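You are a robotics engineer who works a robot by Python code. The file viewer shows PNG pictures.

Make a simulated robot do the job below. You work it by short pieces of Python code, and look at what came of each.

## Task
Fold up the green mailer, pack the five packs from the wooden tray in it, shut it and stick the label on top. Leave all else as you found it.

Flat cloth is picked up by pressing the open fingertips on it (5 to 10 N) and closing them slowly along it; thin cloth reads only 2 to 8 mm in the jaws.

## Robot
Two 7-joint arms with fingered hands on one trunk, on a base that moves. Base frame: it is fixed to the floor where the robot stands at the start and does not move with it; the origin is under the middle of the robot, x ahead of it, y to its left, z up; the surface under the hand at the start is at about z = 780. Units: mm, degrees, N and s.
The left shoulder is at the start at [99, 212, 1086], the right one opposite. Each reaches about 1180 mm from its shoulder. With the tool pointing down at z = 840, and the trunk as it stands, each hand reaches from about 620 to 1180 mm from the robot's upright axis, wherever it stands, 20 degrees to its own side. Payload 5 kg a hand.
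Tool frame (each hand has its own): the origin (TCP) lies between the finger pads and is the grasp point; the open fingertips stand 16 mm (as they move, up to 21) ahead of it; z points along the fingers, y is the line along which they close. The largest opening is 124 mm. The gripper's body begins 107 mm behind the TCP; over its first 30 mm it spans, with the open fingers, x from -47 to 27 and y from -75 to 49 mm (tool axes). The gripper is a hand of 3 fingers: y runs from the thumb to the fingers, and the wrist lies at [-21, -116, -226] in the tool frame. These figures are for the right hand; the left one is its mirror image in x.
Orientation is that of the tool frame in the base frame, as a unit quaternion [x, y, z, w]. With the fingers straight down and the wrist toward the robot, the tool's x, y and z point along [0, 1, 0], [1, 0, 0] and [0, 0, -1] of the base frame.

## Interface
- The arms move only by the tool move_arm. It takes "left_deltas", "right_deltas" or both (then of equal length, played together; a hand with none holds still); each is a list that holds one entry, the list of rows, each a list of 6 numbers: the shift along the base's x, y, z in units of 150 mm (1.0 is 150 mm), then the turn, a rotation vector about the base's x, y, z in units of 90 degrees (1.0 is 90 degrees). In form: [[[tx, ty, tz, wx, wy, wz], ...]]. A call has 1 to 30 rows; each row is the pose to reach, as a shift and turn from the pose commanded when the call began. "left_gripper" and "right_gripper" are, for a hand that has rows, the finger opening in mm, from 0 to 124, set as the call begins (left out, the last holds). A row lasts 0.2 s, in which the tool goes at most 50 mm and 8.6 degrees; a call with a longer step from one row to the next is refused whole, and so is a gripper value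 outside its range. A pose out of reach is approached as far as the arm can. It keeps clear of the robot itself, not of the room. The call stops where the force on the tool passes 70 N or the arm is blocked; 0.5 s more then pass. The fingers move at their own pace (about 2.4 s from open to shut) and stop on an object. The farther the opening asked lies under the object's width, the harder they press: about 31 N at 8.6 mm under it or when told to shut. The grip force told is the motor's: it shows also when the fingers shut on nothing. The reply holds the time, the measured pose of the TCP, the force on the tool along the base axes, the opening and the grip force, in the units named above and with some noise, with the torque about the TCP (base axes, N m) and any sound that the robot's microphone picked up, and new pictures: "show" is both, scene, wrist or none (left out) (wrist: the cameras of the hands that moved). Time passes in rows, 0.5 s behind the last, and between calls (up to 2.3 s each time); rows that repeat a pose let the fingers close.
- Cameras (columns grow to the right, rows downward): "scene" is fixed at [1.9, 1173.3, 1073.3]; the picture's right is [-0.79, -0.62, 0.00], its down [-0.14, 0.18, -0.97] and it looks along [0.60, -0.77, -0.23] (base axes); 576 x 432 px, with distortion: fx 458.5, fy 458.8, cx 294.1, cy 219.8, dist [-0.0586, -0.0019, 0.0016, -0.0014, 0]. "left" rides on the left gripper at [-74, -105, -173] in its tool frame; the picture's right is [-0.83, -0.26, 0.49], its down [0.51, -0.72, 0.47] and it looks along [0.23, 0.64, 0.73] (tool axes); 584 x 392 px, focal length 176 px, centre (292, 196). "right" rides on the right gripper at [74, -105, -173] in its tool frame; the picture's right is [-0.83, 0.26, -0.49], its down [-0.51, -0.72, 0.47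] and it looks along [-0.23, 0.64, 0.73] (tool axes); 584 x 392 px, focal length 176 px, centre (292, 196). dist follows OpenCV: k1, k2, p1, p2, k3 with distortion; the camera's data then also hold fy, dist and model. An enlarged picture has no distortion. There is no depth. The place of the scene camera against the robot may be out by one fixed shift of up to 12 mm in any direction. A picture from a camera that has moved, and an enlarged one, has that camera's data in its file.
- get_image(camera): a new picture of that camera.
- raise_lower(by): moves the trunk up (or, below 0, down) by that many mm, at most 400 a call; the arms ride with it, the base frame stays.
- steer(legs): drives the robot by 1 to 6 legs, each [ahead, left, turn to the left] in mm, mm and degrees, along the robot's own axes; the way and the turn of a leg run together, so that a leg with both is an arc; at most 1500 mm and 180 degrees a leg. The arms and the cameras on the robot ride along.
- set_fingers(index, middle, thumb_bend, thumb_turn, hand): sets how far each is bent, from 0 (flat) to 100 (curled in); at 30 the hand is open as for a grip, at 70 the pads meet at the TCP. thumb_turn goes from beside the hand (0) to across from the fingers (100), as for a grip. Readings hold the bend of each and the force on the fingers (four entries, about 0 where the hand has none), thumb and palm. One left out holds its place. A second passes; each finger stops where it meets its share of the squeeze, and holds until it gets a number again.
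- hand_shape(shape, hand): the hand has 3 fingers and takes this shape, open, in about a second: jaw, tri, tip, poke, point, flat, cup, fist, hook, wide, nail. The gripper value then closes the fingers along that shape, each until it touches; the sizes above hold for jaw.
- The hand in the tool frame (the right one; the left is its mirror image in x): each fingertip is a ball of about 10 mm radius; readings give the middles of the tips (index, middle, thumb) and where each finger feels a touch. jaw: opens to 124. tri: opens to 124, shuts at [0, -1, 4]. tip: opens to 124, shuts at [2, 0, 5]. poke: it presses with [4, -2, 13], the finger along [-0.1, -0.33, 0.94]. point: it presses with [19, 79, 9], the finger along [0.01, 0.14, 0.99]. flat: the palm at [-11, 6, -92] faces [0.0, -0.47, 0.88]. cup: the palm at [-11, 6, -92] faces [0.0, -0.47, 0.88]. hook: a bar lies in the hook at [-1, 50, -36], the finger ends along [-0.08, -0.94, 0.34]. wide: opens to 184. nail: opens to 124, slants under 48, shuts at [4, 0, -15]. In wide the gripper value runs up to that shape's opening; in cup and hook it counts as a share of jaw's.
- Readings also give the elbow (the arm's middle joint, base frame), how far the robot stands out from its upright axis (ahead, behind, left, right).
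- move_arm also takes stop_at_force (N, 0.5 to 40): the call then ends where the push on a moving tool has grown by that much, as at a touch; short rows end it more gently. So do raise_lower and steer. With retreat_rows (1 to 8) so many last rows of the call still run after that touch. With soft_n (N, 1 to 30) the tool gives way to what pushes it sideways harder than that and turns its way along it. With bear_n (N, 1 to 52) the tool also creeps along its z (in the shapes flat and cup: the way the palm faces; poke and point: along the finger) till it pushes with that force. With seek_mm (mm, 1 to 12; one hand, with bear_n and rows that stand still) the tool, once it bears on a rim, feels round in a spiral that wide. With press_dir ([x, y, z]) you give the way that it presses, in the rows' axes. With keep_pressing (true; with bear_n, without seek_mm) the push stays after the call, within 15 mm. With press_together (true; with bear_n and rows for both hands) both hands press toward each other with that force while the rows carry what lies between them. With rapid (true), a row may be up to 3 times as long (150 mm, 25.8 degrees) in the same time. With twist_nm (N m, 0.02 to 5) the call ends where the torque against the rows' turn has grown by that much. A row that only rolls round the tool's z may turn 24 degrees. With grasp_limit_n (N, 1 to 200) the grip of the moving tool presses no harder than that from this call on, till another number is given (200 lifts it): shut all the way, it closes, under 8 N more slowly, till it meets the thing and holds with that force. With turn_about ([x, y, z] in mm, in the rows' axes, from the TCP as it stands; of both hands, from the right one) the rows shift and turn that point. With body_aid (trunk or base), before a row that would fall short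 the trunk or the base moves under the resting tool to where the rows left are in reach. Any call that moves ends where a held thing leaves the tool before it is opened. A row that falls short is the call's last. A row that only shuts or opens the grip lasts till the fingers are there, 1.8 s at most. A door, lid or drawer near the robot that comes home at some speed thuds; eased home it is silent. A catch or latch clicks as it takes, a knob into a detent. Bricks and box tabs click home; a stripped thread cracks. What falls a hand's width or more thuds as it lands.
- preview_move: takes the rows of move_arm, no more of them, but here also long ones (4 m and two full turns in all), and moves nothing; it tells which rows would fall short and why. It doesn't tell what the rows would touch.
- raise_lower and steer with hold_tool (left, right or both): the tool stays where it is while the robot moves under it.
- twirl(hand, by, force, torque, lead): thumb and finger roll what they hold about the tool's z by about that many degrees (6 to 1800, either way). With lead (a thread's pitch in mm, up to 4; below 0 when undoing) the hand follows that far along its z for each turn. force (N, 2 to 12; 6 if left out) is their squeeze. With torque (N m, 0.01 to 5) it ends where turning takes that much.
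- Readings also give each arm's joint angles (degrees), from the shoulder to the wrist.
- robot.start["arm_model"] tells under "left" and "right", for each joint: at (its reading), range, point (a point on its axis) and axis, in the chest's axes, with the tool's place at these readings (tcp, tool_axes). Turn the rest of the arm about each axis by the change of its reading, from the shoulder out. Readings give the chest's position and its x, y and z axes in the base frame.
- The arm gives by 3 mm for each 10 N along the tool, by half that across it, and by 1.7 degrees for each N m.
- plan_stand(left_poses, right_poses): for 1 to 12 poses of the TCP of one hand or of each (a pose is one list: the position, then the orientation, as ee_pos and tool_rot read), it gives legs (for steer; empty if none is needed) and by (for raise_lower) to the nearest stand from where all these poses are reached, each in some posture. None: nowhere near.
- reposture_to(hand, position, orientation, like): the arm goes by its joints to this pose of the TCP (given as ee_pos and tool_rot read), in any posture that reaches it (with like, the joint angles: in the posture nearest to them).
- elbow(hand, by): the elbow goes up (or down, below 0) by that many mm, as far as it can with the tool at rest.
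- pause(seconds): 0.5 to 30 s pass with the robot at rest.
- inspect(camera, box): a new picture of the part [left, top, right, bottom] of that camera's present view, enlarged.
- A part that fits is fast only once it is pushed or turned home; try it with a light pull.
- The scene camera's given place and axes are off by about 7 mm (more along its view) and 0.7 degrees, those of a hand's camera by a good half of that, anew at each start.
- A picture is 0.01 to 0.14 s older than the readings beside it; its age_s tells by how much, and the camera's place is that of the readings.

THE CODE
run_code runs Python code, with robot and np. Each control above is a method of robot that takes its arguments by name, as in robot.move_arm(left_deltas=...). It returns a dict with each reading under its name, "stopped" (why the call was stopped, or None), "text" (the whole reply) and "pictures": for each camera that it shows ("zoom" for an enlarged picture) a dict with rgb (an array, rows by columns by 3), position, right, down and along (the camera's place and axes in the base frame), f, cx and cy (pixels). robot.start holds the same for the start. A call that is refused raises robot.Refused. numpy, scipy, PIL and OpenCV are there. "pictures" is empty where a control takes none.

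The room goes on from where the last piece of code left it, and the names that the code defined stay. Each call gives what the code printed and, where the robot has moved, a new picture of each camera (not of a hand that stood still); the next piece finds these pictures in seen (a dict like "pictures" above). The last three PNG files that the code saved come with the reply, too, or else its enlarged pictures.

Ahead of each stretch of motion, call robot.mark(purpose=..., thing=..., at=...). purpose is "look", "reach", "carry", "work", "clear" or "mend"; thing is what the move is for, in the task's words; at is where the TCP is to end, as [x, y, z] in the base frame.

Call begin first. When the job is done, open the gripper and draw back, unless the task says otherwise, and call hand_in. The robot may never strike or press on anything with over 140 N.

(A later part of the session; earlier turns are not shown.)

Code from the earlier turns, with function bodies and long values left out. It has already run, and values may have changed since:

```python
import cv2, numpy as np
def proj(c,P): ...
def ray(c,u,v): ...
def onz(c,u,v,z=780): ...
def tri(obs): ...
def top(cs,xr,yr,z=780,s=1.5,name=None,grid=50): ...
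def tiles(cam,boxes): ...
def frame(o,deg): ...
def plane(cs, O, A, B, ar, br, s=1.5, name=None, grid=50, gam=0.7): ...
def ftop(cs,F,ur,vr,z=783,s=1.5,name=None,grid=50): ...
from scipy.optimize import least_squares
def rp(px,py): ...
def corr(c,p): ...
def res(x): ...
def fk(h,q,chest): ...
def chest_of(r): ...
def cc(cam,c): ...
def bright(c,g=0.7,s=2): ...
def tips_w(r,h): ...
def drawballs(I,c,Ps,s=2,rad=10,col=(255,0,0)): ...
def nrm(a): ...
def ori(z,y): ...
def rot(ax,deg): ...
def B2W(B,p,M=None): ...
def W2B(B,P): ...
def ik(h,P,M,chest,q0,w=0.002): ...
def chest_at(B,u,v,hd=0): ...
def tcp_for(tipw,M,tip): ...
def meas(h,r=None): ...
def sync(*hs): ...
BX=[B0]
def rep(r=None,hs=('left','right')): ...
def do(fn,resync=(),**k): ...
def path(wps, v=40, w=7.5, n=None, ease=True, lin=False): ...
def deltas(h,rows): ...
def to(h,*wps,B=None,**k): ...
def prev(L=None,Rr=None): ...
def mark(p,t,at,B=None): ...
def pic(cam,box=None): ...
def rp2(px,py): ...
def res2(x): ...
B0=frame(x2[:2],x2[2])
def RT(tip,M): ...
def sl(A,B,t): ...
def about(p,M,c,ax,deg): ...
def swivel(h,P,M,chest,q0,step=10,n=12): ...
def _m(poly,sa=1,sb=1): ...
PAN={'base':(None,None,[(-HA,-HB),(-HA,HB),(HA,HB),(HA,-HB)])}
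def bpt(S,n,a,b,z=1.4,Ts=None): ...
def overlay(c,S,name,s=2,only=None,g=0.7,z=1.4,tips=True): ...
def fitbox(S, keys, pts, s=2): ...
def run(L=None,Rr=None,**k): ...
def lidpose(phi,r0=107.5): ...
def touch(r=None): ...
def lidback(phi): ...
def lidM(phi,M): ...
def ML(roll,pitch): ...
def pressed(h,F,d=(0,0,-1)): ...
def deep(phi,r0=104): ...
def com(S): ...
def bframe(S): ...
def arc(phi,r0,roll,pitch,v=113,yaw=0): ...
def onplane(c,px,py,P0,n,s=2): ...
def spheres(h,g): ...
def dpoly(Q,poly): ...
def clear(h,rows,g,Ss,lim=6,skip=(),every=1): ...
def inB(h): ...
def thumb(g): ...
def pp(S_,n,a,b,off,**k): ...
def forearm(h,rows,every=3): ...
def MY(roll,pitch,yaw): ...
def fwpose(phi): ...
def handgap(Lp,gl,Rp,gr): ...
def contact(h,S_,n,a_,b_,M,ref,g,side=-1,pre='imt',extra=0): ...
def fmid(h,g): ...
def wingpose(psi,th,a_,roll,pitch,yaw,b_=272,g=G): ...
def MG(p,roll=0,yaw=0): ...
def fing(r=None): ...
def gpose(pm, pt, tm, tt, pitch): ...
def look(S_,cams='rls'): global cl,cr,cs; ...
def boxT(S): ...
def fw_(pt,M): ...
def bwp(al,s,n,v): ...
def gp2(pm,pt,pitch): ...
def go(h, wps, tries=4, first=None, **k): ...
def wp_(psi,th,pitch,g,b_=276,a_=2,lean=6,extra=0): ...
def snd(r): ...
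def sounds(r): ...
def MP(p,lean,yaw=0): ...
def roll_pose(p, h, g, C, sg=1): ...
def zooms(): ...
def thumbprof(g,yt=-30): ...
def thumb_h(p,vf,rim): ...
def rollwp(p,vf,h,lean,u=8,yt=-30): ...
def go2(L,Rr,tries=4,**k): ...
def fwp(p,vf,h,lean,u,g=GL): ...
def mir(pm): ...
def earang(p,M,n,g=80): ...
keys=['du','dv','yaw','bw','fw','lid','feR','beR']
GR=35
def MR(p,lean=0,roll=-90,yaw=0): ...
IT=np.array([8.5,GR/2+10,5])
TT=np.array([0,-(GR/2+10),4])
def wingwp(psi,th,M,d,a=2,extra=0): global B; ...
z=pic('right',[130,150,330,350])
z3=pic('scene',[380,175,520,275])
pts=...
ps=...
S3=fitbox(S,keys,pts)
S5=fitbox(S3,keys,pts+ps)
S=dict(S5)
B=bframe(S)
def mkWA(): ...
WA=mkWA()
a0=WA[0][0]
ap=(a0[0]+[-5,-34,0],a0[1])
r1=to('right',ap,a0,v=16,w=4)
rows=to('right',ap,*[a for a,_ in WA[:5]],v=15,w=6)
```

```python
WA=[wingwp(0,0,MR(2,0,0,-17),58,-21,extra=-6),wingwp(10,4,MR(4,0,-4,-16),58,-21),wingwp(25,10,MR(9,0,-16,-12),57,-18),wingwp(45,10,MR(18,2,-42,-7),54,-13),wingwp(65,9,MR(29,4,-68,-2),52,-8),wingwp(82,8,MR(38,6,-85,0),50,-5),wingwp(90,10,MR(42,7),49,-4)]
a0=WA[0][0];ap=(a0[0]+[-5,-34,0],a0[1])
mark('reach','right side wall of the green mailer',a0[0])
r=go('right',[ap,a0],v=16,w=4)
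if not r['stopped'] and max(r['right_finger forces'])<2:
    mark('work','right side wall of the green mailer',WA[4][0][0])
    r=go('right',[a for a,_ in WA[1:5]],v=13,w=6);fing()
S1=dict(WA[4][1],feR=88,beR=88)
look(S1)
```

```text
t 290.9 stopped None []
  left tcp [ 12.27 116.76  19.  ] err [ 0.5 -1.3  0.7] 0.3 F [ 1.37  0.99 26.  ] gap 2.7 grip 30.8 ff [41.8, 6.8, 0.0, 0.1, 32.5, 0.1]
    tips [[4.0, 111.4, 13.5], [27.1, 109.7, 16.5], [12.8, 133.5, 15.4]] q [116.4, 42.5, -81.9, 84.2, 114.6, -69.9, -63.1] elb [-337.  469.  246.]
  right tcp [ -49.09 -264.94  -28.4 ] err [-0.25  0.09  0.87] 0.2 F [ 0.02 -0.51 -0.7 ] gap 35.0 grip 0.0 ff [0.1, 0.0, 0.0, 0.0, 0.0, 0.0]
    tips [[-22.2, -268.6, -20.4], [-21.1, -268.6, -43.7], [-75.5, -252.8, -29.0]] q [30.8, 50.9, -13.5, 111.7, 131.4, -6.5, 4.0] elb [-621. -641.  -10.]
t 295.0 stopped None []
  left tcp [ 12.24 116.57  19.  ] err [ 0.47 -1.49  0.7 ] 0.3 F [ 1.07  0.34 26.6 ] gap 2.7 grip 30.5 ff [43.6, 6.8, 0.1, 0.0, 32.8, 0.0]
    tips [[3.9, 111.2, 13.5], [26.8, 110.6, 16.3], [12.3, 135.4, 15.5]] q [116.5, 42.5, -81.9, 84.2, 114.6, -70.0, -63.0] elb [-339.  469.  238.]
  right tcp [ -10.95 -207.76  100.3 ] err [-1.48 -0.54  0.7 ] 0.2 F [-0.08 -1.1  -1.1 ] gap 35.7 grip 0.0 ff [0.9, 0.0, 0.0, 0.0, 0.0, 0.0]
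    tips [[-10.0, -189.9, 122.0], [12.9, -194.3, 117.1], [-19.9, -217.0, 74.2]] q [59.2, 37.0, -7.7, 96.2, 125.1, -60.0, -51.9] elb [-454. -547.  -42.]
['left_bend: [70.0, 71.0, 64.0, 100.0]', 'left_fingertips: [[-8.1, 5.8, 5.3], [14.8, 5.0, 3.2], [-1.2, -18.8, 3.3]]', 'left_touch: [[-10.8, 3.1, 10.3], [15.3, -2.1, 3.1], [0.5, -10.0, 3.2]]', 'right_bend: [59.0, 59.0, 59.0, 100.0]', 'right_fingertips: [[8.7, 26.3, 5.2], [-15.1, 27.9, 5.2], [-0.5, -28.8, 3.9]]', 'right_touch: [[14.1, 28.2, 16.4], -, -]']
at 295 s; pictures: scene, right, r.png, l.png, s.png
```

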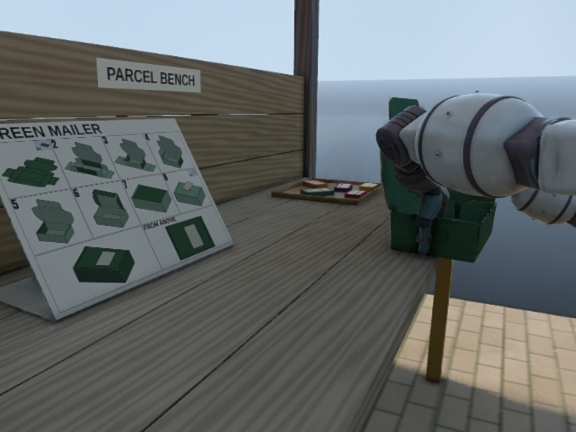

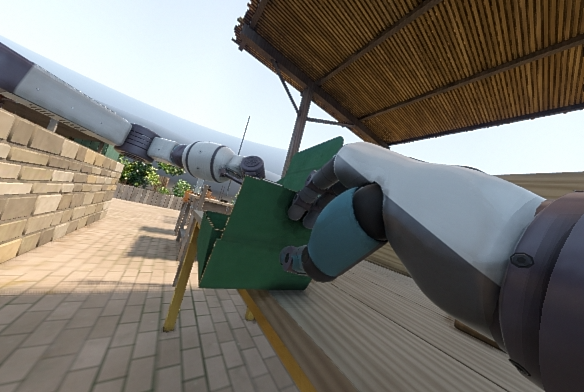

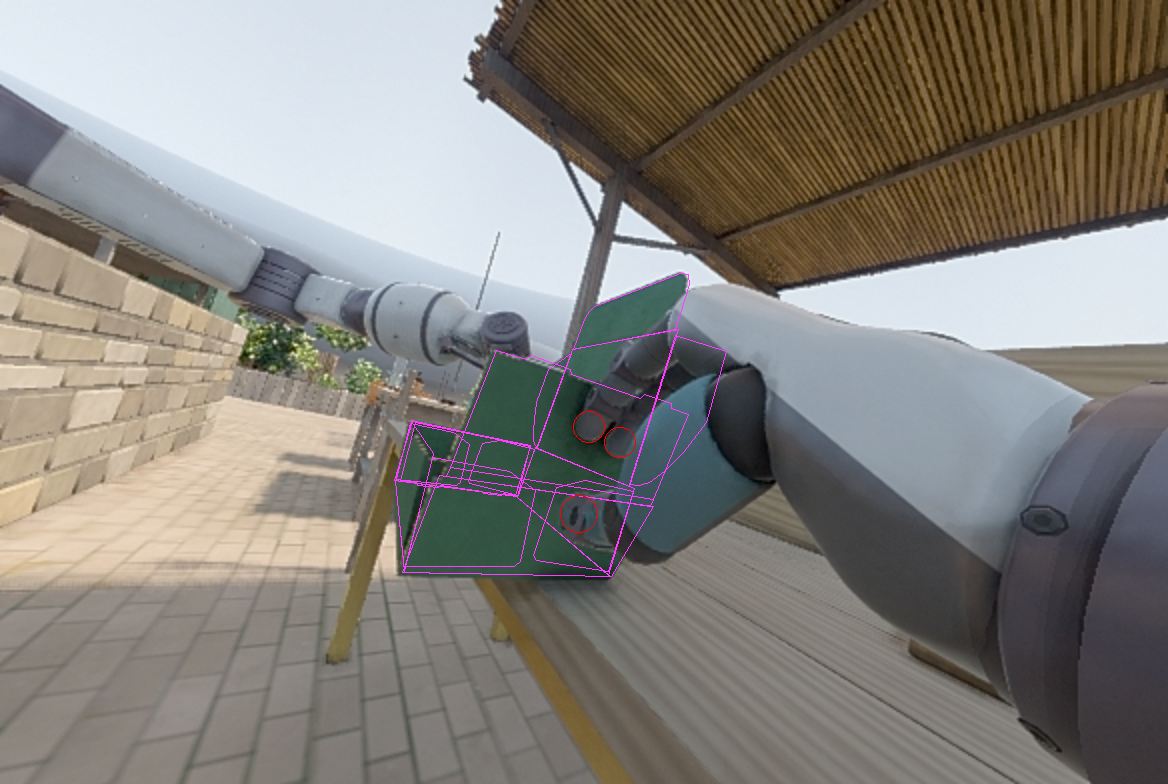

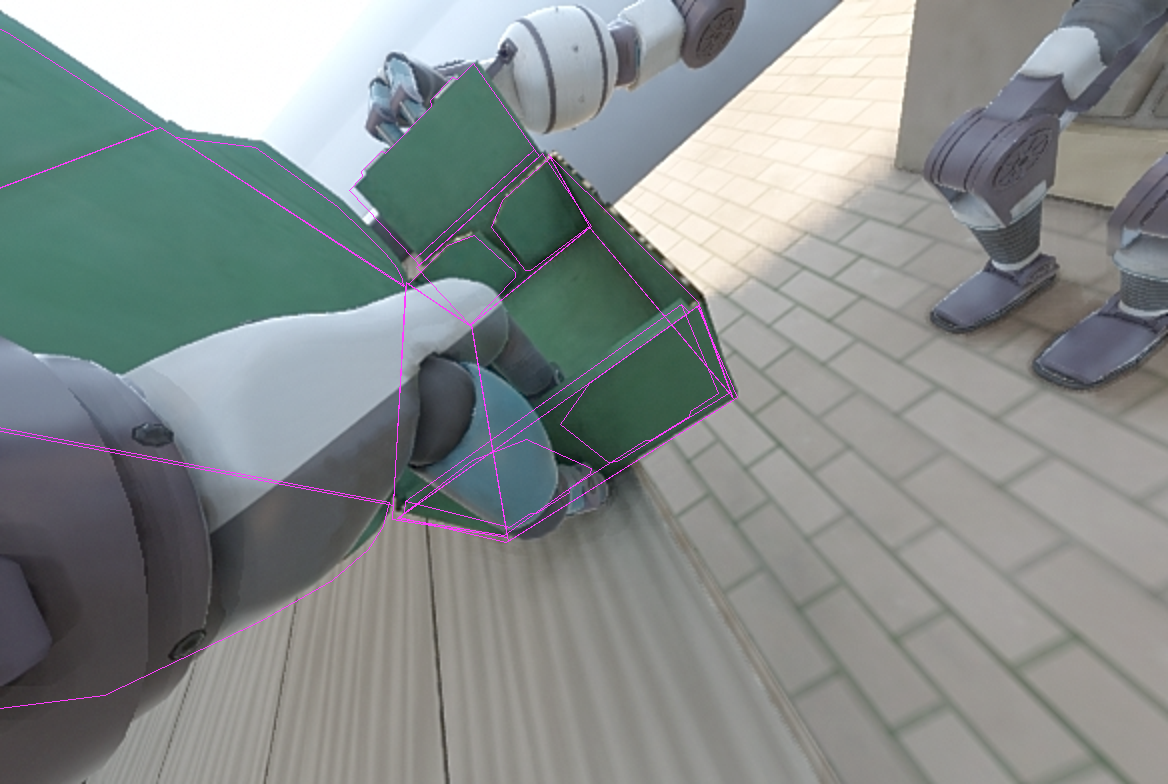

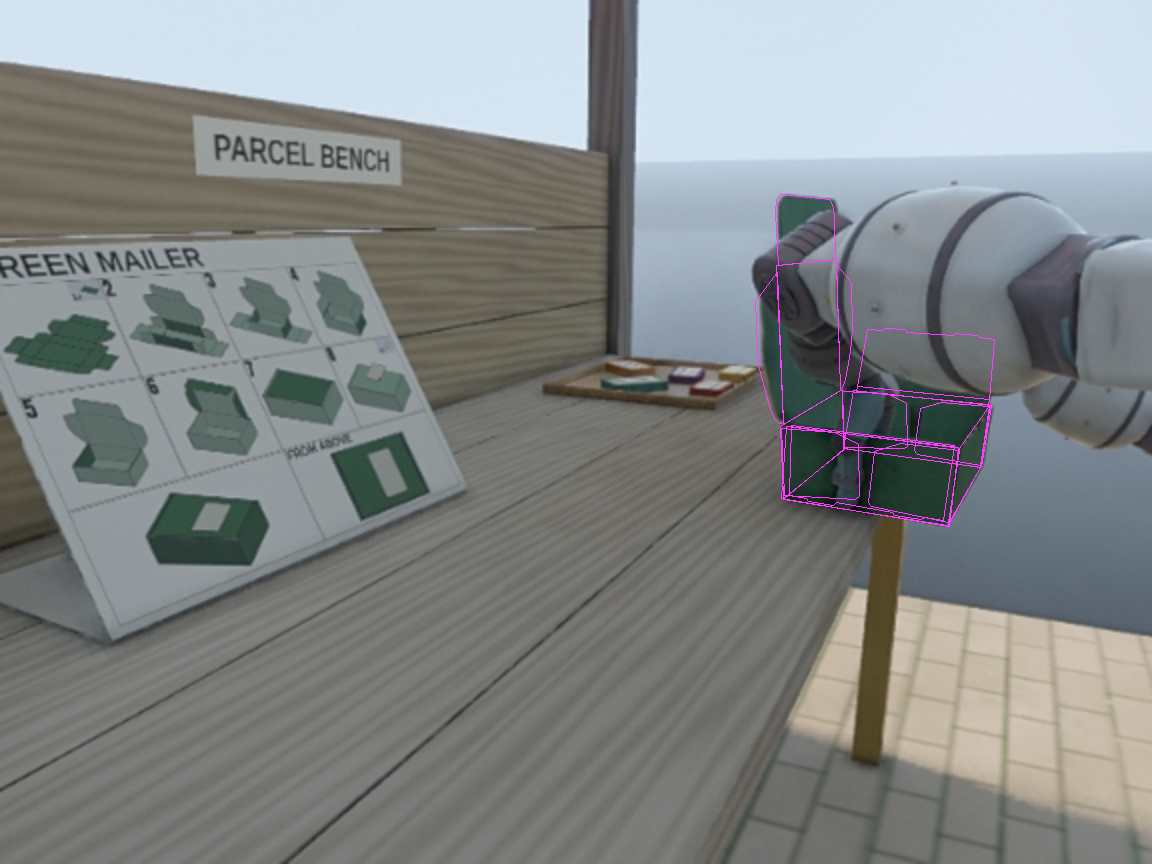

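```python
S.update(feR=90,beR=90,du=S['du']-0.7,dv=S['dv']-1,yaw=S['yaw']-0.3);B=bframe(S);BX[0]=B;Sn=S;Bn=B
def foldwp(th,p,lean,g=GR,ut=9,psi=90.3,tv=0):
    M=MR(p,lean);S_=dict(S,oR=psi,sR=min(th/2,90),iR=th-min(th/2,90));Ts=boxT(S_)
    it=np.array([8.5,g/2+9.5,5]);mt=np.array([-15.5,g/2+10,5]);tt=np.array([0,-(g/2+11),4])
    def loc(n,P): return (B2W(B,P)-Ts[n][:3,3])@Ts[n][:3,:3]
    def tcp(x): return np.array([ut,x[0],x[1]])-M@tt
    def f(x):
        P=tcp(x);return [max(loc('iR',P+M@it)[2],loc('iR',P+M@mt)[2])+10.5, loc('oR',P+M@tt)[2]+10.5+tv]
    x=least_squares(f,[-139,70]).x;P=tcp(x)
    print(th,p,'thumb',x.round(1),'index',(P+M@it).round(1),'d',round(-loc('iR',P+M@it)[1]-210,1))
    return (P,M),S_
for th,p,l in [(90,64,12),(90,68,12),(105,75,13),(105,79,13),(120,87,14),(120,91,14),(135,100,15),(135,104,15),(150,115,16),(150,119,16),(160,126,17),(160,129,17),(168,135,18),(168,137,18)]:
    foldwp(th,p,l)
```

```text
90 64 thumb [-139.3   75.2] index [ -4.2 -89.   96.4] d 36.7
90 68 thumb [-139.3   78.7] index [ -3.4 -87.5  96.4] d 38.2
105 75 thumb [-139.3   75.2] index [ -2.3 -85.4  86.3] d 37.9
105 79 thumb [-139.3   78.6] index [ -1.4 -84.6  86.1] d 38.7
120 87 thumb [-139.3   75.2] index [  0.3 -83.8  75. ] d 39.9
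120 91 thumb [-139.3   78.9] index [  1.2 -83.8  74.9] d 40.0
135 100 thumb [-139.3   75. ] index [  3.5 -84.8  62.5] d 42.9
135 104 thumb [-139.3   79.5] index [  4.5 -85.7  63.4] d 41.7
150 115 thumb [-139.3   76. ] index [  7.5 -89.4  50.2] d 46.1
150 119 thumb [-139.3   82.4] index [  8.5 -91.2  53.4] d 42.4
160 126 thumb [-139.3   78.3] index [ 10.6 -95.   43.9] d 46.9
160 129 thumb [-139.3   85.5] index [ 11.3 -96.8  48.8] d 41.6
168 135 thumb [-139.3   82.6] index [  13.3 -100.7   42. ] d 45.1
168 137 thumb [-139.2   90.5] index [  13.7 -102.1   48.6] d 38.3
at 295 s; pictures: none, as the robot has not moved
```

```python
WA2=[wingwp(82,8,MR(37,6,-85,0),50,-5),wingwp(90,10,MR(41,7),49,-4),wingwp(90.5,35,MR(46,8),44,-4),wingwp(90.5,62,MR(52,10),39,-4)]
WC=[foldwp(*x) for x in [(90,60,12),(105,71,13),(120,83,14),(135,97,15),(150,112.5,16),(160,124,17),(168,133,18),(175,141,18)]]
def rollR(p,vf,h,lean=18,u=9):
    M0=MR(p,0);t=np.array([u,-vf,h])+M0@(np.array([0,-28.7,3.9])-[0,26.8,5]);M=MR(p,lean)
    return (tcp_for(t,M,(0,-28.7,3.9)),M)
WD=[rollR(*x) for x in [(148,110.5,31.5),(154,110.5,34.5),(160,110.5,35),(164,110.5,34.5)]]
for a,S_ in WA2+WC:
    print((a[0]+a[1]@TT).round(),handgap(inB('left'),5,a,GR),end=' ');clear('right',[B2W(B,*a)],GR,S_,lim=8)
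for a in WD: print((a[0]+a[1]@TT).round(),(a[0]+a[1]@IT).round(),handgap(inB('left'),5,a,GR))
rows=to('right',*([a for a,_ in WA2+WC]+WD),v=10,w=5);print(len(rows));forearm('right',rows,4);prev(None,rows)
```

```text
90 60 thumb [-139.3   71.9] index [ -4.9 -90.8  96.4] d 34.9
105 71 thumb [-139.3   71.8] index [ -3.1 -86.5  86.6] d 36.7
120 83 thumb [-139.3   71.6] index [ -0.6 -84.1  75.1] d 39.6
135 97 thumb [-139.3   71.8] index [  2.8 -84.4  62.1] d 43.6
150 112.5 thumb [-139.3   72.1] index [  6.9 -88.4  48.5] d 48.1
160 124 thumb [-139.3   73.7] index [ 10.2 -93.9  40.8] d 50.2
168 133 thumb [-139.3   74.9] index [ 12.8 -99.4  35.5] d 51.6
175 141 thumb [-139.3   78.3] index [  14.4 -105.1   34.1] d 50.4
[   3. -186.   90.] (206, 'mM', 'mD') 0 [-122. -159.  114.] iR:mD+0o
[   9. -167.   94.] (183, 'mM', 'mD') 0 [-117. -138.  118.] iR:mD+0o
[  10. -151.   90.] (160, 'mM', 'mD') 0 [-116. -120.  112.] iR:iT+0o
[  10. -141.   81.] (143, 'mM', 'mD') 0 [-115. -108.  101.] oR:tT+3o sR:tT+3o iR:iT-0o
[   9. -138.   72.] (132, 'mMP3', 'mD') 0 [-115. -103.   89.] beR:tT+3o oR:tT-0o sR:tT+2o iR:iT+1o
[   9. -138.   72.] (123, 'mMP6', 'mD') 0 [-115. -100.   85.] beR:tT+3o oR:tT-0o sR:tT+2o iR:iT+1o
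[   9. -138.   72.] (108, 'mM', 'mP') 0 [-113.  -98.   79.] beR:tT+3o oR:tT-0o sR:tT+2i iR:iT+1o
[   9. -138.   72.] (95, 'mMP6', 'mP') 0 [-111.  -97.   72.] beR:tT+3o oR:tT-0o sR:tT+2i iR:iT+1o
[   9. -138.   72.] (84, 'mP', 'mP') 0 [-109.  -98.   65.] beR:tT+3o oR:tT-0o sR:tT+2i iR:iT+1o
[   9. -138.   73.] (72, 'mM', 'mM') 0 [-108. -100.   62.] beR:tT+3o oR:tT-0o sR:tIT5+1o iR:iT+1o
[   9. -139.   74.] (64, 'mMP3', 'mM') 0 [-107. -103.   59.] beR:tT+3o oR:tIT5-0o sR:tIT5-0o iR:iT+1o
[   9. -139.   78.] (59, 'mMP6', 'mM') 0 [-106. -105.   60.] beR:tT+5o oR:tT-0o sR:tT+0i iR:iT+1o
[   9. -138.   78.] [  16. -110.   31.] (55, 'mP', 'mM')
[   9. -133.   84.] [  17. -110.   34.] (49, 'mM', 'palm3')
[   9. -128.   86.] [  17. -110.   34.] (39, 'mMP3', 'palm3')
[   9. -125.   87.] [  18. -110.   34.] (26, 'mM', 'flange')
34
  forearm 0 78 0.0 [61, 37, -8, 95, 125, -62, -54] [-595, -492, -37]
  forearm 4 63 0.0 [70, 35, -13, 91, 121, -72, -65] [-538, -476, -12]
  forearm 8 97 0.0 [75, 34, -19, 93, 114, -72, -64] [-511, -472, 8]
  forearm 12 147 0.0 [80, 37, -27, 99, 98, -72, -56] [-494, -485, 37]
  forearm 16 173 0.0 [88, 37, -36, 102, 82, -79, -44] [-459, -480, 77]
  forearm 20 188 0.0 [96, 34, -47, 103, 69, -90, -34] [-420, -457, 114]
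  forearm 24 192 0.0 [103, 30, -58, 101, 59, -101, -28] [-382, -421, 151]
  forearm 28 187 0.0 [111, 25, -72, 95, 54, -110, -23] [-350, -380, 197]
  forearm 32 183 0.0 [123, 17, -92, 85, 60, -115, -17] [-320, -318, 269]
  forearm 33 182 0.0 [124, 16, -95, 84, 61, -115, -16] [-318, -308, 280]
every row is in reach
right fingertips at the last pose, as now bent (base frame): [[390.0, 79.0, 816.0], [413.0, 83.0, 822.0], [384.0, 64.0, 869.0]]
at 295 s; pictures: scene
```

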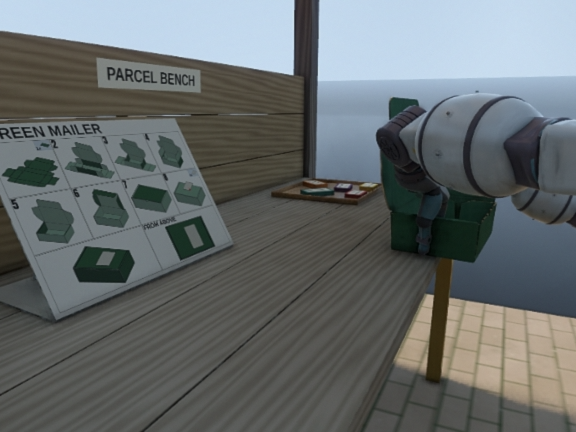

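```python
w1=[a for a,_ in WA2+WC[:2]]
mark('work','right inner wall of the green mailer',w1[-1][0])
r=go('right',w1,v=9,w=4);fing()
S1=WC[1][1]
look(S1,'rl')
```

```text
t 299.0 stopped None []
  left tcp [ 12.13 117.6   19.  ] err [ 0.36 -1.57  0.7 ] 0.3 F [ 1.8   1.14 26.9 ] gap 2.6 grip 30.6 ff [45.2, 6.8, 0.0, 0.0, 32.7, 0.0]
    tips [[3.9, 112.2, 13.5], [26.7, 111.7, 16.3], [12.1, 136.4, 15.5]] q [116.4, 42.5, -81.9, 84.2, 114.6, -70.0, -63.1] elb [-341.  468.  238.]
  right tcp [   4.34 -113.94   87.1 ] err [-1.72 -0.26  2.54] 0.3 F [-0.99 -1.16  2.7 ] gap 35.7 grip 0.2 ff [2.7, 0.0, 0.0, 0.0, 1.6, 0.0]
    tips [[-4.9, -87.4, 88.7], [18.2, -85.9, 94.7], [7.5, -140.2, 73.3]] q [83.4, 38.5, -32.1, 101.1, 92.9, -72.5, -51.0] elb [-330. -534.   59.]
['left_bend: [70.0, 71.0, 64.0, 100.0]', 'left_fingertips: [[-8.1, 5.8, 5.3], [14.8, 5.0, 3.2], [-1.2, -18.8, 3.3]]', 'left_touch: [[-11.1, 3.1, 10.6], [15.4, -1.8, 2.7], [-0.2, -10.1, 2.5]]', 'right_bend: [59.0, 59.0, 59.0, 100.0]', 'right_fingertips: [[8.7, 26.3, 5.2], [-15.1, 27.9, 5.2], [0.0, -29.4, 4.8]]', 'right_touch: [[14.1, 27.8, 15.8], -, [0.2, -19.9, 7.3]]']
at 299 s; pictures: scene, right, r.png, l.png
```

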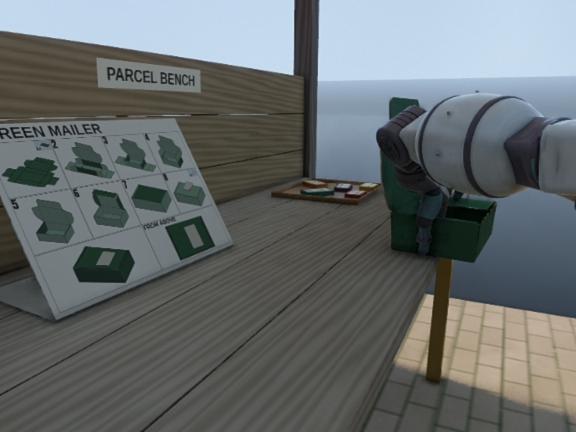

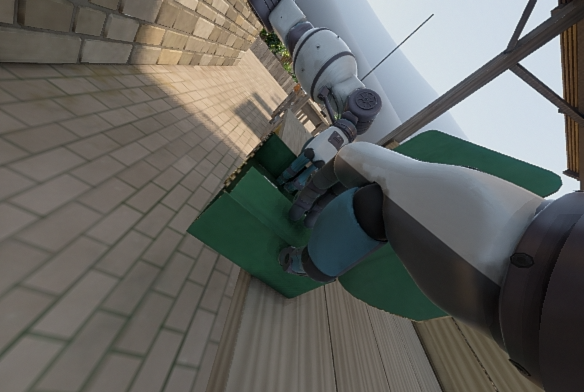

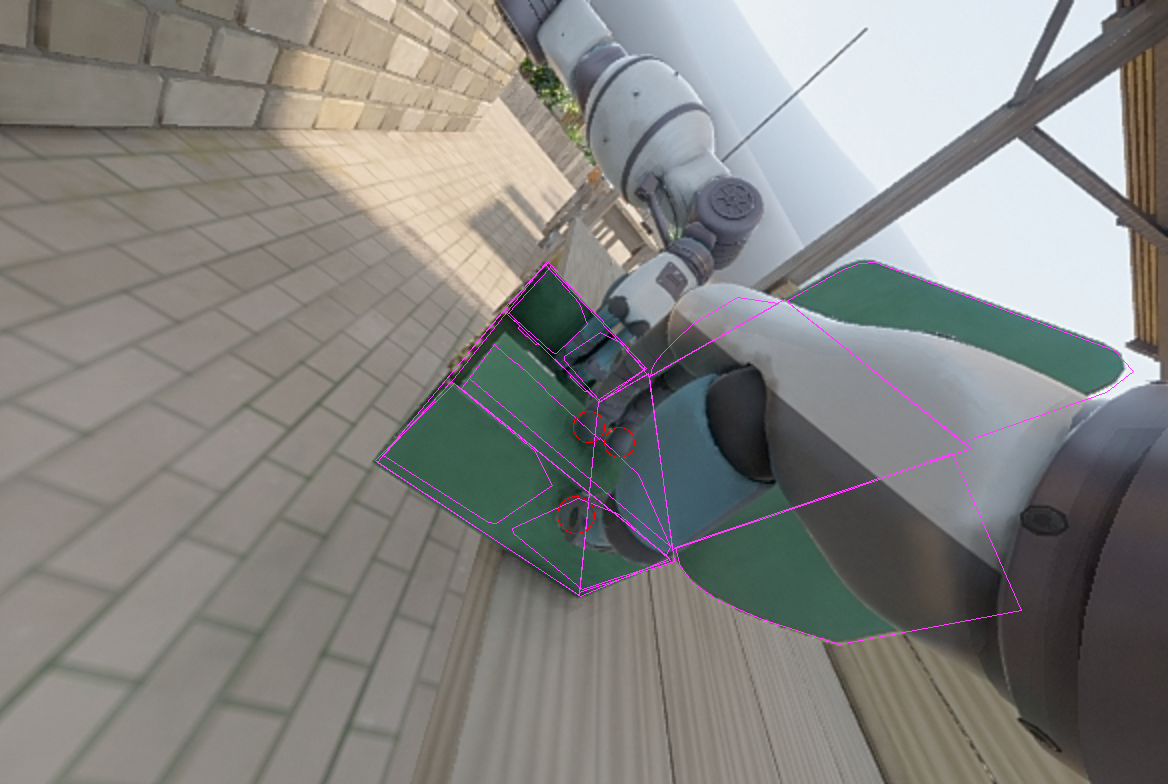

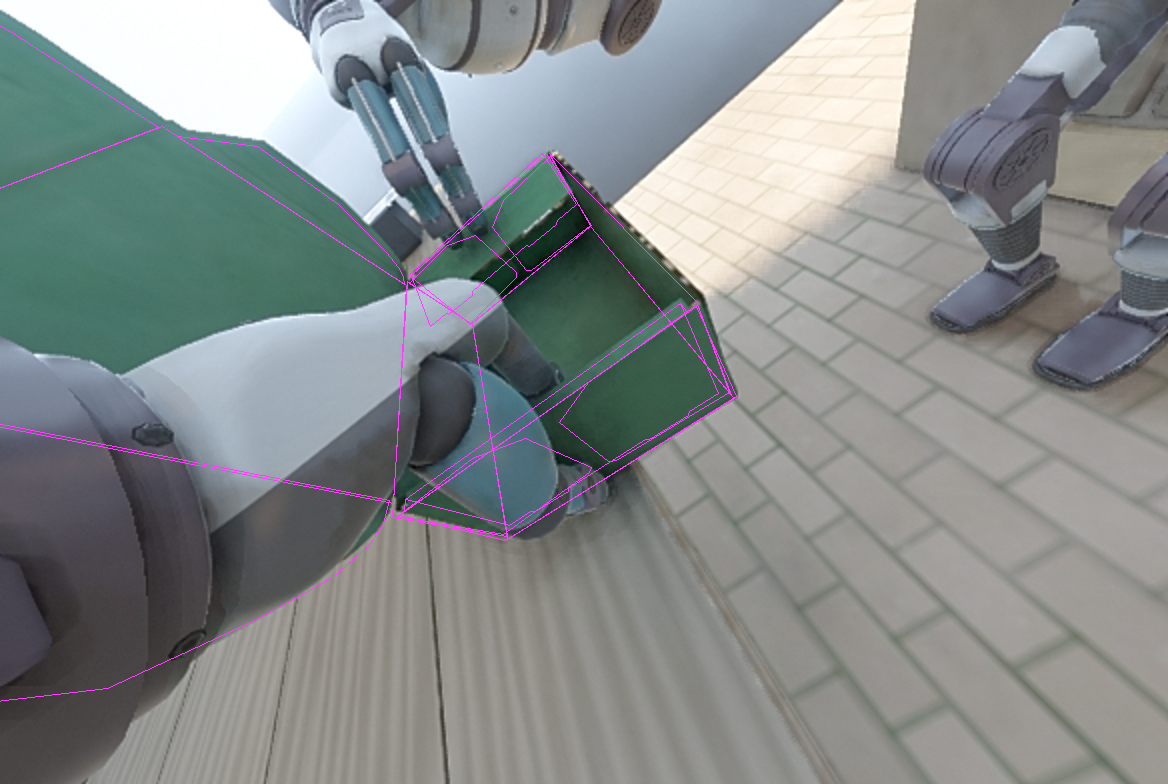

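```python
off=np.array([1,0.3,-2.])
w2=[(a[0]+off,a[1]) for a,_ in WC[2:]]
mark('work','right inner wall of the green mailer',w2[-1][0])
r=go('right',w2,v=8,w=5);fing();print(sounds(r))
S1=WC[-1][1]
look(S1,'r')
z2=pic('left',[190,50,330,170]);bright(z2,0.5,2).save('z2.png')
```

```text
t 302.7 stopped None []
  left tcp [ 12.01 117.51  18.9 ] err [ 0.25 -1.66  0.6 ] 0.3 F [ 2.55  0.11 27.4 ] gap 2.6 grip 31.0 ff [46.2, 6.7, 0.0, 0.1, 32.4, 0.0]
    tips [[3.7, 112.1, 13.4], [26.6, 111.6, 16.2], [12.0, 136.3, 15.4]] q [116.5, 42.5, -81.8, 84.2, 114.6, -69.9, -63.0] elb [-343.  467.  238.]
  right tcp [  13.35 -113.32   62.9 ] err [-2.72  4.64  5.26] 1.2 F [-1.84  5.75  7.1 ] gap 37.6 grip 0.1 ff [13.7, 3.7, 0.0, 0.1, 9.4, 0.1]
    tips [[13.0, -98.6, 35.4], [35.4, -99.3, 44.2], [5.7, -136.6, 83.7]] q [115.2, 26.1, -76.5, 95.9, 58.9, -105.8, -20.2] elb [-198. -419.  221.]
['left_bend: [70.0, 71.0, 64.0, 100.0]', 'left_fingertips: [[-8.1, 5.8, 5.3], [14.8, 5.0, 3.2], [-1.2, -18.8, 3.3]]', 'left_touch: [[-11.2, 3.7, 10.0], [14.4, -2.1, 2.7], [0.9, -9.7, 2.8]]', 'right_bend: [57.0, 58.0, 57.0, 100.0]', 'right_fingertips: [[9.0, 29.3, 5.5], [-15.1, 27.9, 5.2], [0.7, -31.9, 3.5]]', 'right_touch: [[13.7, 31.3, 15.6], [-9.6, 24.7, 15.7], [1.2, -23.4, 2.0]]']
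["right joints allow a turn about the tool's z of: [140.0, -110.0]"]
at 303 s; pictures: scene, right, r.png, z2.png
```

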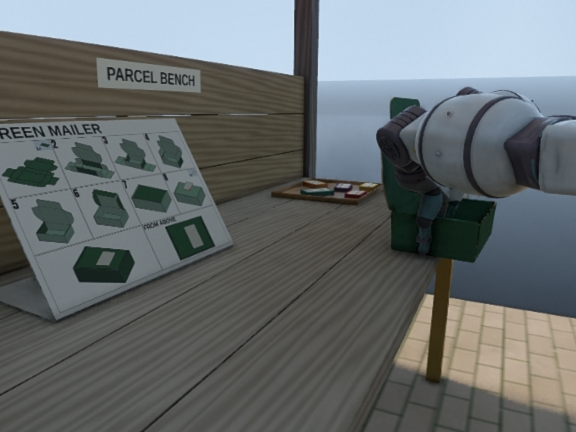

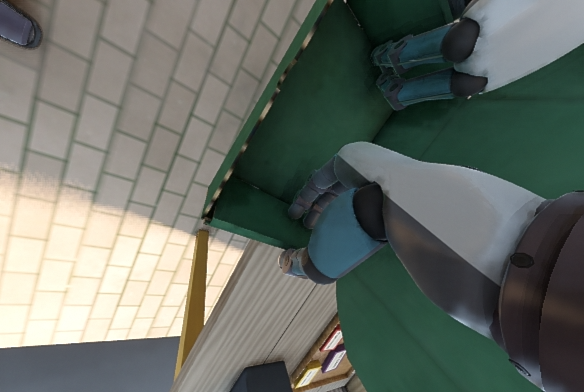

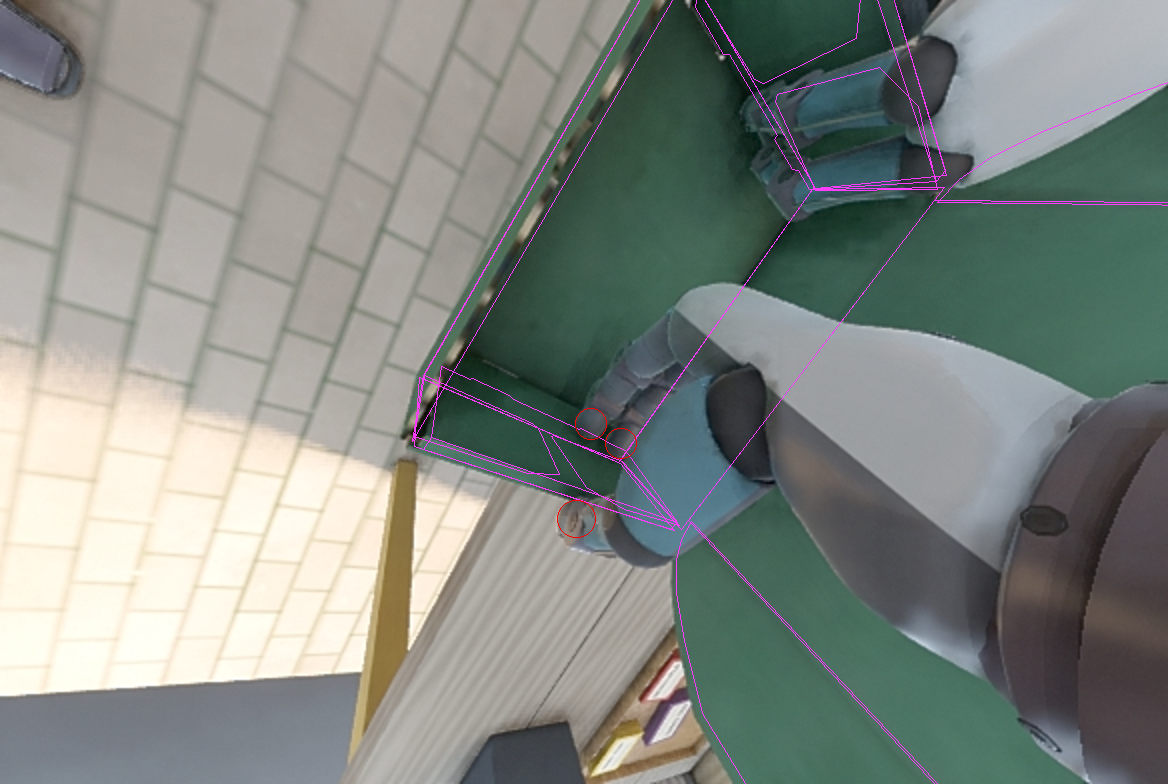

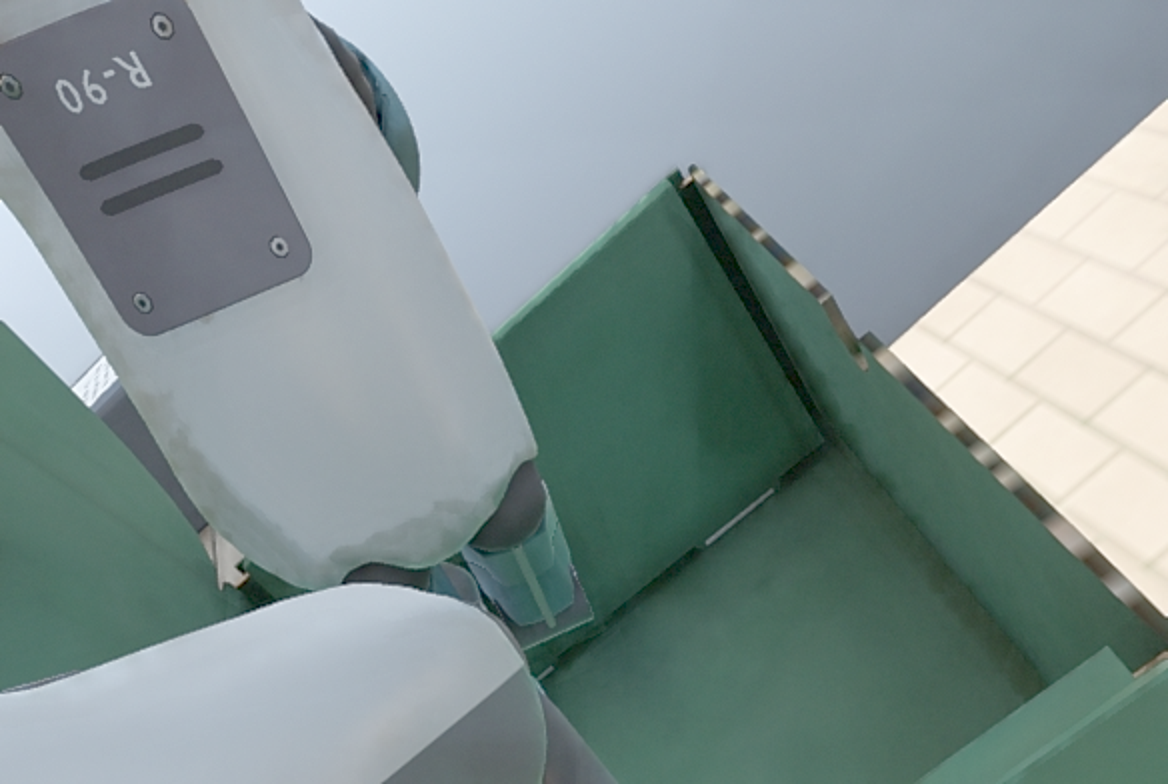

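```python
def thp(p,v,h,lean=18,u=9): M=MR(p,lean);return (tcp_for((u,v,h),M,(0,-28.7,3.9)),M)
w3=[thp(134,-141,72),thp(135,-140.5,64),thp(143,-139.5,68),thp(150,-139,72),thp(154,-138.5,75)]
for a in w3:
    print((a[0]+a[1]@IT).round(),handgap(inB('left'),5,a,GR),end=' ');clear('right',[B2W(B,*a)],GR,dict(S,oR=90,sR=90,iR=90),lim=10,skip=('beR','feR'))
```

```text
[  13. -101.   31.] (65, 'mMP6', 'mM') 0 [-107. -105.   56.] oR:tIT5-1o sR:tIT5-1o iR:tI+4i
[  13. -102.   23.] (61, 'mMP6', 'mM') 0 [-106. -104.   47.] base:iD+8i oR:tI-7o sR:tI-7o iR:tI-1i
[  15. -107.   22.] (55, 'mP', 'mM') 0 [-106. -106.   48.] bench:iD+8 base:iD+5i oR:tI-6o sR:tI-6o iR:tI-3i
[  16. -112.   23.] (53, 'mP', 'mM') 0 [-105. -108.   50.] bench:iD+6 base:iD+3i oR:tIT5-6o sR:tIT5-6o iR:tI-3i
[  17. -115.   24.] (52, 'mP', 'mM') 0 [-105. -110.   52.] bench:iD+6 base:iD+4i oR:tIT5-6o sR:tIT5-6o iR:mT-5o
at 303 s; pictures: none, as the robot has not moved
```

```python
Sc=dict(S,oR=90,sR=90,iR=90)
def thumb_on(p,hi,lean=18,u=9,dv=0):
    M=MR(p,lean);nm,P,rr=spheres('right',GR);k=np.array([x[0]=='t' for x in nm]);P=P[k];rr=rr[k];nm=np.array(nm)[k]
    t=tcp_for((u+6,-130,hi),M,IT);Ts=boxT(Sc)
    for it in range(300):
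        Pw=B2W(B,t)+(P@M.T)@B[1].T;Q=(Pw-Ts['oR'][:3,3])@Ts['oR'][:3,:3];d=np.hypot(dpoly(Q[:,:2],PAN['oR'][2]),Q[:,2]-1.4)-1.4-rr
        if d.min()<0.1: break
        t=t+[0,max(d.min()*0.7,0.05),0]
    c=t+M@P[d.argmin()]
    print(p,hi,'index',(t+M@IT).round(1),'thumb',(t+M@TT).round(1),nm[d.argmin()],c.round(1))
    return (t+[0,dv,0],M)
for p in (128,134,138,142,146):
    for hi in (20,24,28,33): thumb_on(p,hi)
```

```text
128 20 index [  15. -103.   20.] thumb [  12.4 -145.7   55.6] tI [   5.  -142.3   78.2]
128 24 index [  15.  -102.9   24. ] thumb [  12.4 -145.6   59.6] tI [   5.  -142.1   82.2]
128 28 index [  15.  -101.7   28. ] thumb [  12.4 -144.4   63.6] tI [   5.  -140.9   86.2]
128 33 index [ 15.  -97.9  33. ] thumb [  12.4 -140.6   68.6] tI [   5.  -137.1   91.2]
134 20 index [  15.  -109.3   20. ] thumb [  11.1 -148.1   59.6] tI [   3.9 -142.2   81.8]
134 24 index [  15.  -108.1   24. ] thumb [  11.1 -147.    63.6] tI [   3.9 -141.1   85.8]
134 28 index [  15.  -105.6   28. ] thumb [  11.1 -144.5   67.6] tI [   3.9 -138.6   89.8]
134 33 index [  15.  -101.7   33. ] thumb [  11.1 -140.6   72.6] tIT5 [   7.5 -137.6   83.7]
138 20 index [  15.  -113.3   20. ] thumb [  10.2 -149.3   62.1] tI [   3.2 -141.8   83.8]
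138 24 index [  15.  -111.5   24. ] thumb [  10.2 -147.6   66.1] tI [   3.2 -140.    87.8]
138 28 index [  15.  -107.8   28. ] thumb [  10.2 -143.9   70.1] tI [   3.2 -136.4   91.8]
138 33 index [  15.  -104.2   33. ] thumb [  10.2 -140.2   75.1] tIT5 [   6.7 -136.5   85.9]
142 20 index [  15.  -117.2   20. ] thumb [   9.5 -150.3   64.4] tI [   2.6 -141.2   85.5]
142 24 index [  15.  -114.8   24. ] thumb [   9.5 -147.9   68.4] tI [   2.6 -138.8   89.5]
142 28 index [  15.  -109.3   28. ] thumb [   9.5 -142.4   72.4] tIT5 [   6.1 -137.8   83. ]
142 33 index [  15.  -106.2   33. ] thumb [   9.5 -139.2   77.4] tIT5 [   6.1 -134.7   88. ]
146 20 index [  15.  -121.2   20. ] thumb [   8.8 -151.2   66.5] tI [   2.2 -140.5   87. ]
146 24 index [  15.  -118.1   24. ] thumb [   8.8 -148.    70.5] tI [   2.2 -137.3   91. ]
146 28 index [  15.  -112.6   28. ] thumb [   8.8 -142.5   74.5] tIT5 [   5.5 -137.2   84.7]
146 33 index [  15.  -109.3   33. ] thumb [   8.8 -139.2   79.5] tT [   8.8 -139.2   79.5]
at 303 s; pictures: none, as the robot has not moved
```

```python
w3=[thumb_on(132,29),thumb_on(127,21),thumb_on(134,20),thumb_on(140,21),thumb_on(143,22)]
mark('work','right inner wall of the green mailer',w3[-1][0])
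r=go('right',w3,v=5,w=3.5);fing();print(sounds(r))
look(Sc,'r')
z2=pic('left',[210,70,320,160]);bright(z2,0.5,2).save('z2.png')
```

```text
132 29 index [  15.  -103.6   29. ] thumb [  11.5 -143.8   67.3] tI [   4.2 -138.7   89.6]
127 21 index [  15. -102.   21.] thumb [  12.6 -145.3   55.9] tI [   5.3 -142.2   78.5]
134 20 index [  15.  -109.3   20. ] thumb [  11.1 -148.1   59.6] tI [   3.9 -142.2   81.8]
140 21 index [  15.  -114.9   21. ] thumb [   9.9 -149.5   64.3] tI [   2.9 -141.2   85.7]
143 22 index [  15.  -117.1   22. ] thumb [   9.3 -149.4   67. ] tI [   2.5 -139.9   87.9]
t 305.4 stopped None []
  left tcp [ 11.54 118.4   18.5 ] err [-0.22 -0.78  0.2 ] 0.4 F [ 2.53  0.01 28.8 ] gap 2.6 grip 31.2 ff [48.4, 7.2, 0.0, 0.0, 32.2, 0.1]
    tips [[3.3, 113.0, 13.0], [26.0, 111.6, 15.3], [11.5, 137.2, 15.0]] q [116.4, 42.4, -81.8, 84.2, 114.6, -69.9, -63.1] elb [-340.  470.  238.]
  right tcp [  14.22 -126.61   50.2 ] err [-1.15  3.08  1.82] 1.3 F [-1.32  7.79  1.7 ] gap 37.0 grip 4.6 ff [1.7, 12.3, 0.0, 0.0, 5.6, 0.0]
    tips [[13.2, -113.6, 24.6], [37.0, -112.0, 31.6], [8.5, -146.5, 69.2]] q [117.3, 27.2, -81.2, 96.1, 60.3, -103.9, -18.9] elb [-201. -430.  238.]
['left_bend: [70.0, 71.0, 64.0, 100.0]', 'left_fingertips: [[-8.1, 5.8, 5.3], [14.7, 5.9, 3.7], [-1.2, -18.8, 3.3]]', 'left_touch: [[-11.4, 3.5, 10.4], [15.5, -2.2, 3.1], [-0.4, -10.2, 3.7]]', 'right_bend: [59.0, 59.0, 58.0, 100.0]', 'right_fingertips: [[8.9, 27.0, 4.5], [-15.9, 28.5, 4.0], [-0.4, -27.9, 3.4]]', 'right_touch: [[9.8, 23.1, 12.7], [-15.2, 24.5, 15.4], [0.8, -25.2, -14.7]]']
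["right joints allow a turn about the tool's z of: [130.0, -110.0]"]
at 305 s; pictures: scene, right, r.png, z2.png
```

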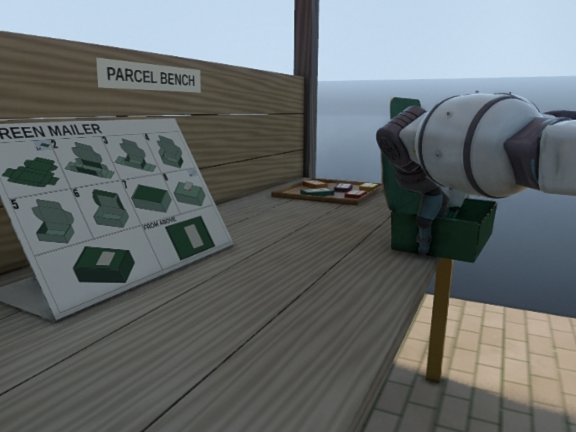

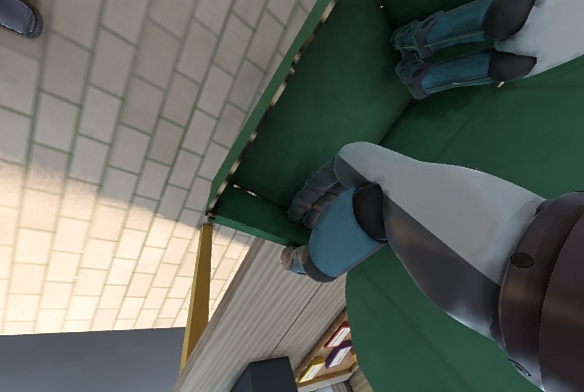

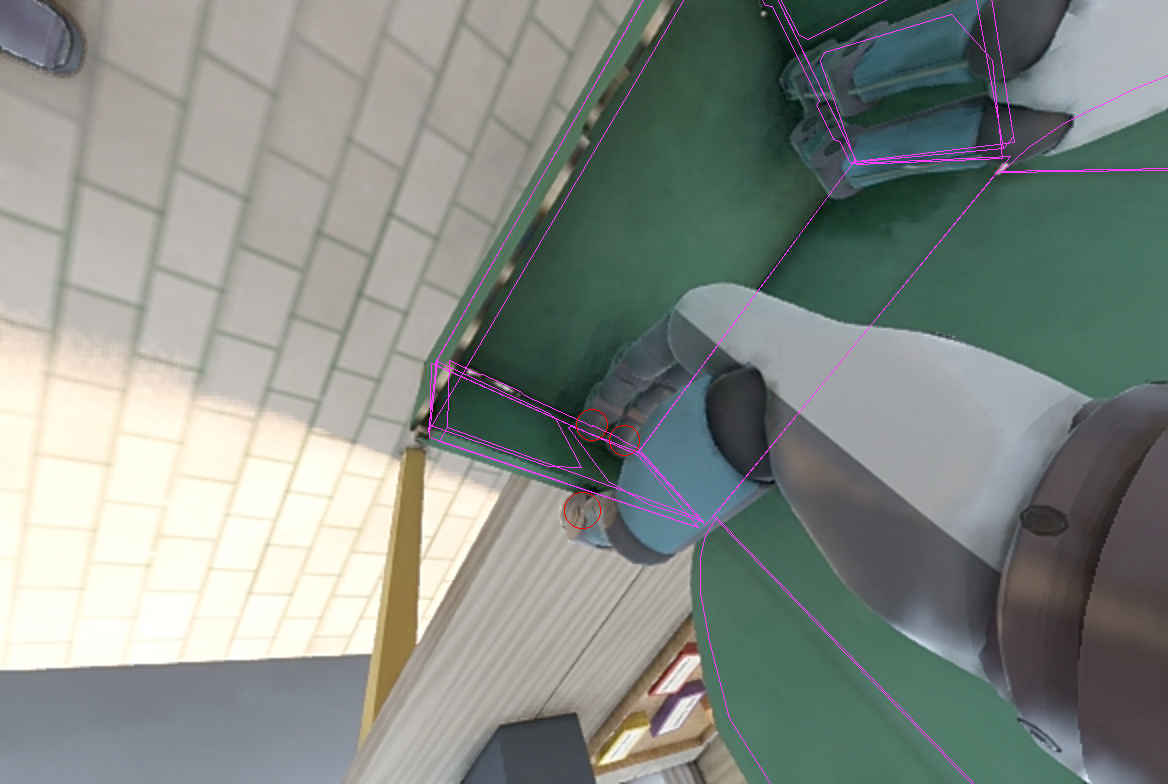

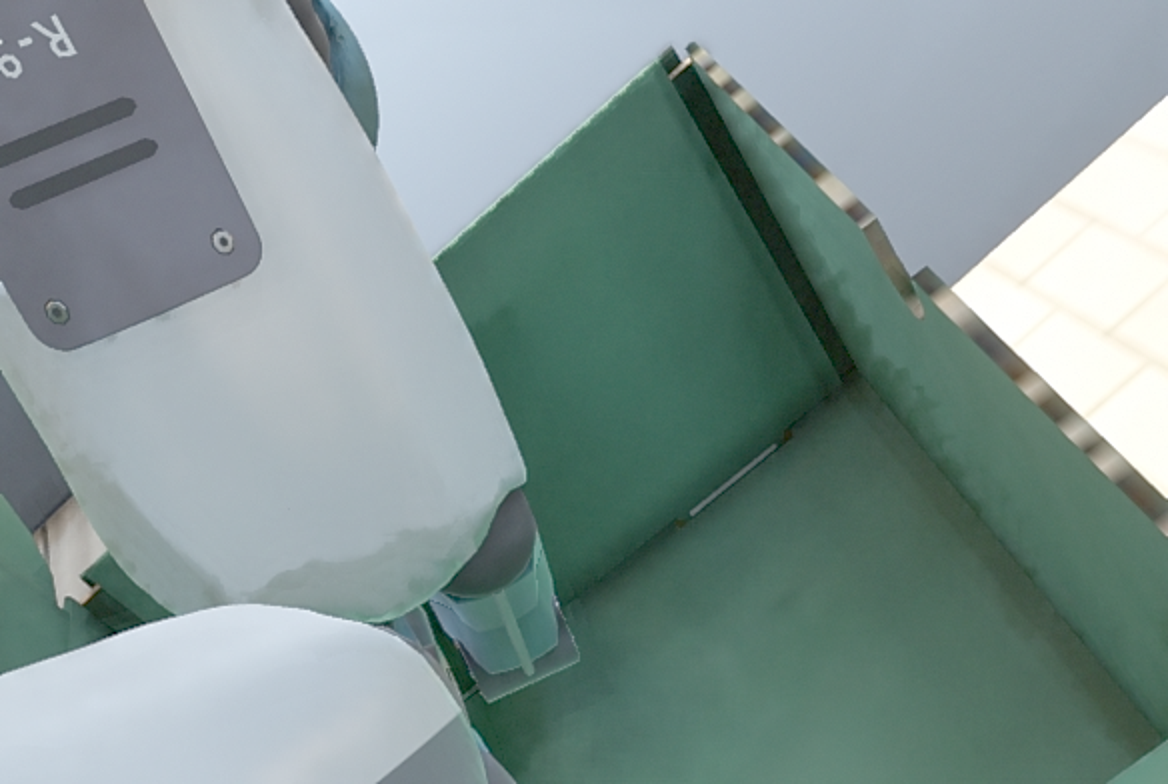

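```python
WD=[rollR(*x) for x in [(146,113.5,28),(150,113,32.5),(154,113,35),(160,112.5,36),(164,112.5,35)]]
mark('work','right inner wall of the green mailer (lock its tabs)',WD[-1][0]-[0,0,9])
r=go('right',WD,v=5,w=3);fing();print(sounds(r))
z2=pic('left',[210,70,320,160]);bright(z2,0.5,2).save('z2.png')
look(Sc,'r')
```

```text
t 307.8 stopped None ['heard: click, click']
  left tcp [ 11.5 118.1  18.5] err [-0.27 -1.07  0.2 ] 0.3 F [ 2.13 -0.63 27.8 ] gap 2.4 grip 30.7 ff [48.2, 6.9, 0.0, 0.0, 32.2, 0.0]
    tips [[3.4, 113.3, 13.6], [25.7, 112.2, 17.1], [11.5, 136.9, 15.0]] q [116.1, 42.4, -81.9, 84.0, 114.5, -69.8, -63.3] elb [-342.  466.  246.]
  right tcp [  16.77 -114.05   64.7 ] err [-0.42  1.03  1.26] 0.6 F [1.44 2.1  3.3 ] gap 35.4 grip 1.9 ff [0.0, 3.2, 0.0, 0.1, 2.1, 0.0]
    tips [[17.8, -111.1, 37.4], [39.0, -111.4, 46.1], [9.0, -125.1, 89.3]] q [131.0, 14.9, -105.2, 84.5, 70.0, -108.0, -12.1] elb [-178. -328.  333.]
['left_bend: [71.0, 71.0, 64.0, 100.0]', 'left_fingertips: [[-8.0, 5.2, 4.7], [14.5, 5.1, 1.9], [-1.2, -18.8, 3.3]]', 'left_touch: [[-10.6, 3.6, 9.8], [15.2, -2.1, 3.2], [-0.2, -10.8, 3.8]]', 'right_bend: [60.0, 60.0, 59.0, 100.0]', 'right_fingertips: [[7.7, 26.0, 4.4], [-15.2, 24.4, 4.4], [-0.4, -27.9, 3.4]]', 'right_touch: [-, [-10.4, 21.8, 14.6], [1.9, -18.4, 5.1]]']
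["right joints allow a turn about the tool's z of: [100.0, -70.0]", 'heard: click, click']
at 308 s; pictures: scene, right, z2.png, r.png
```

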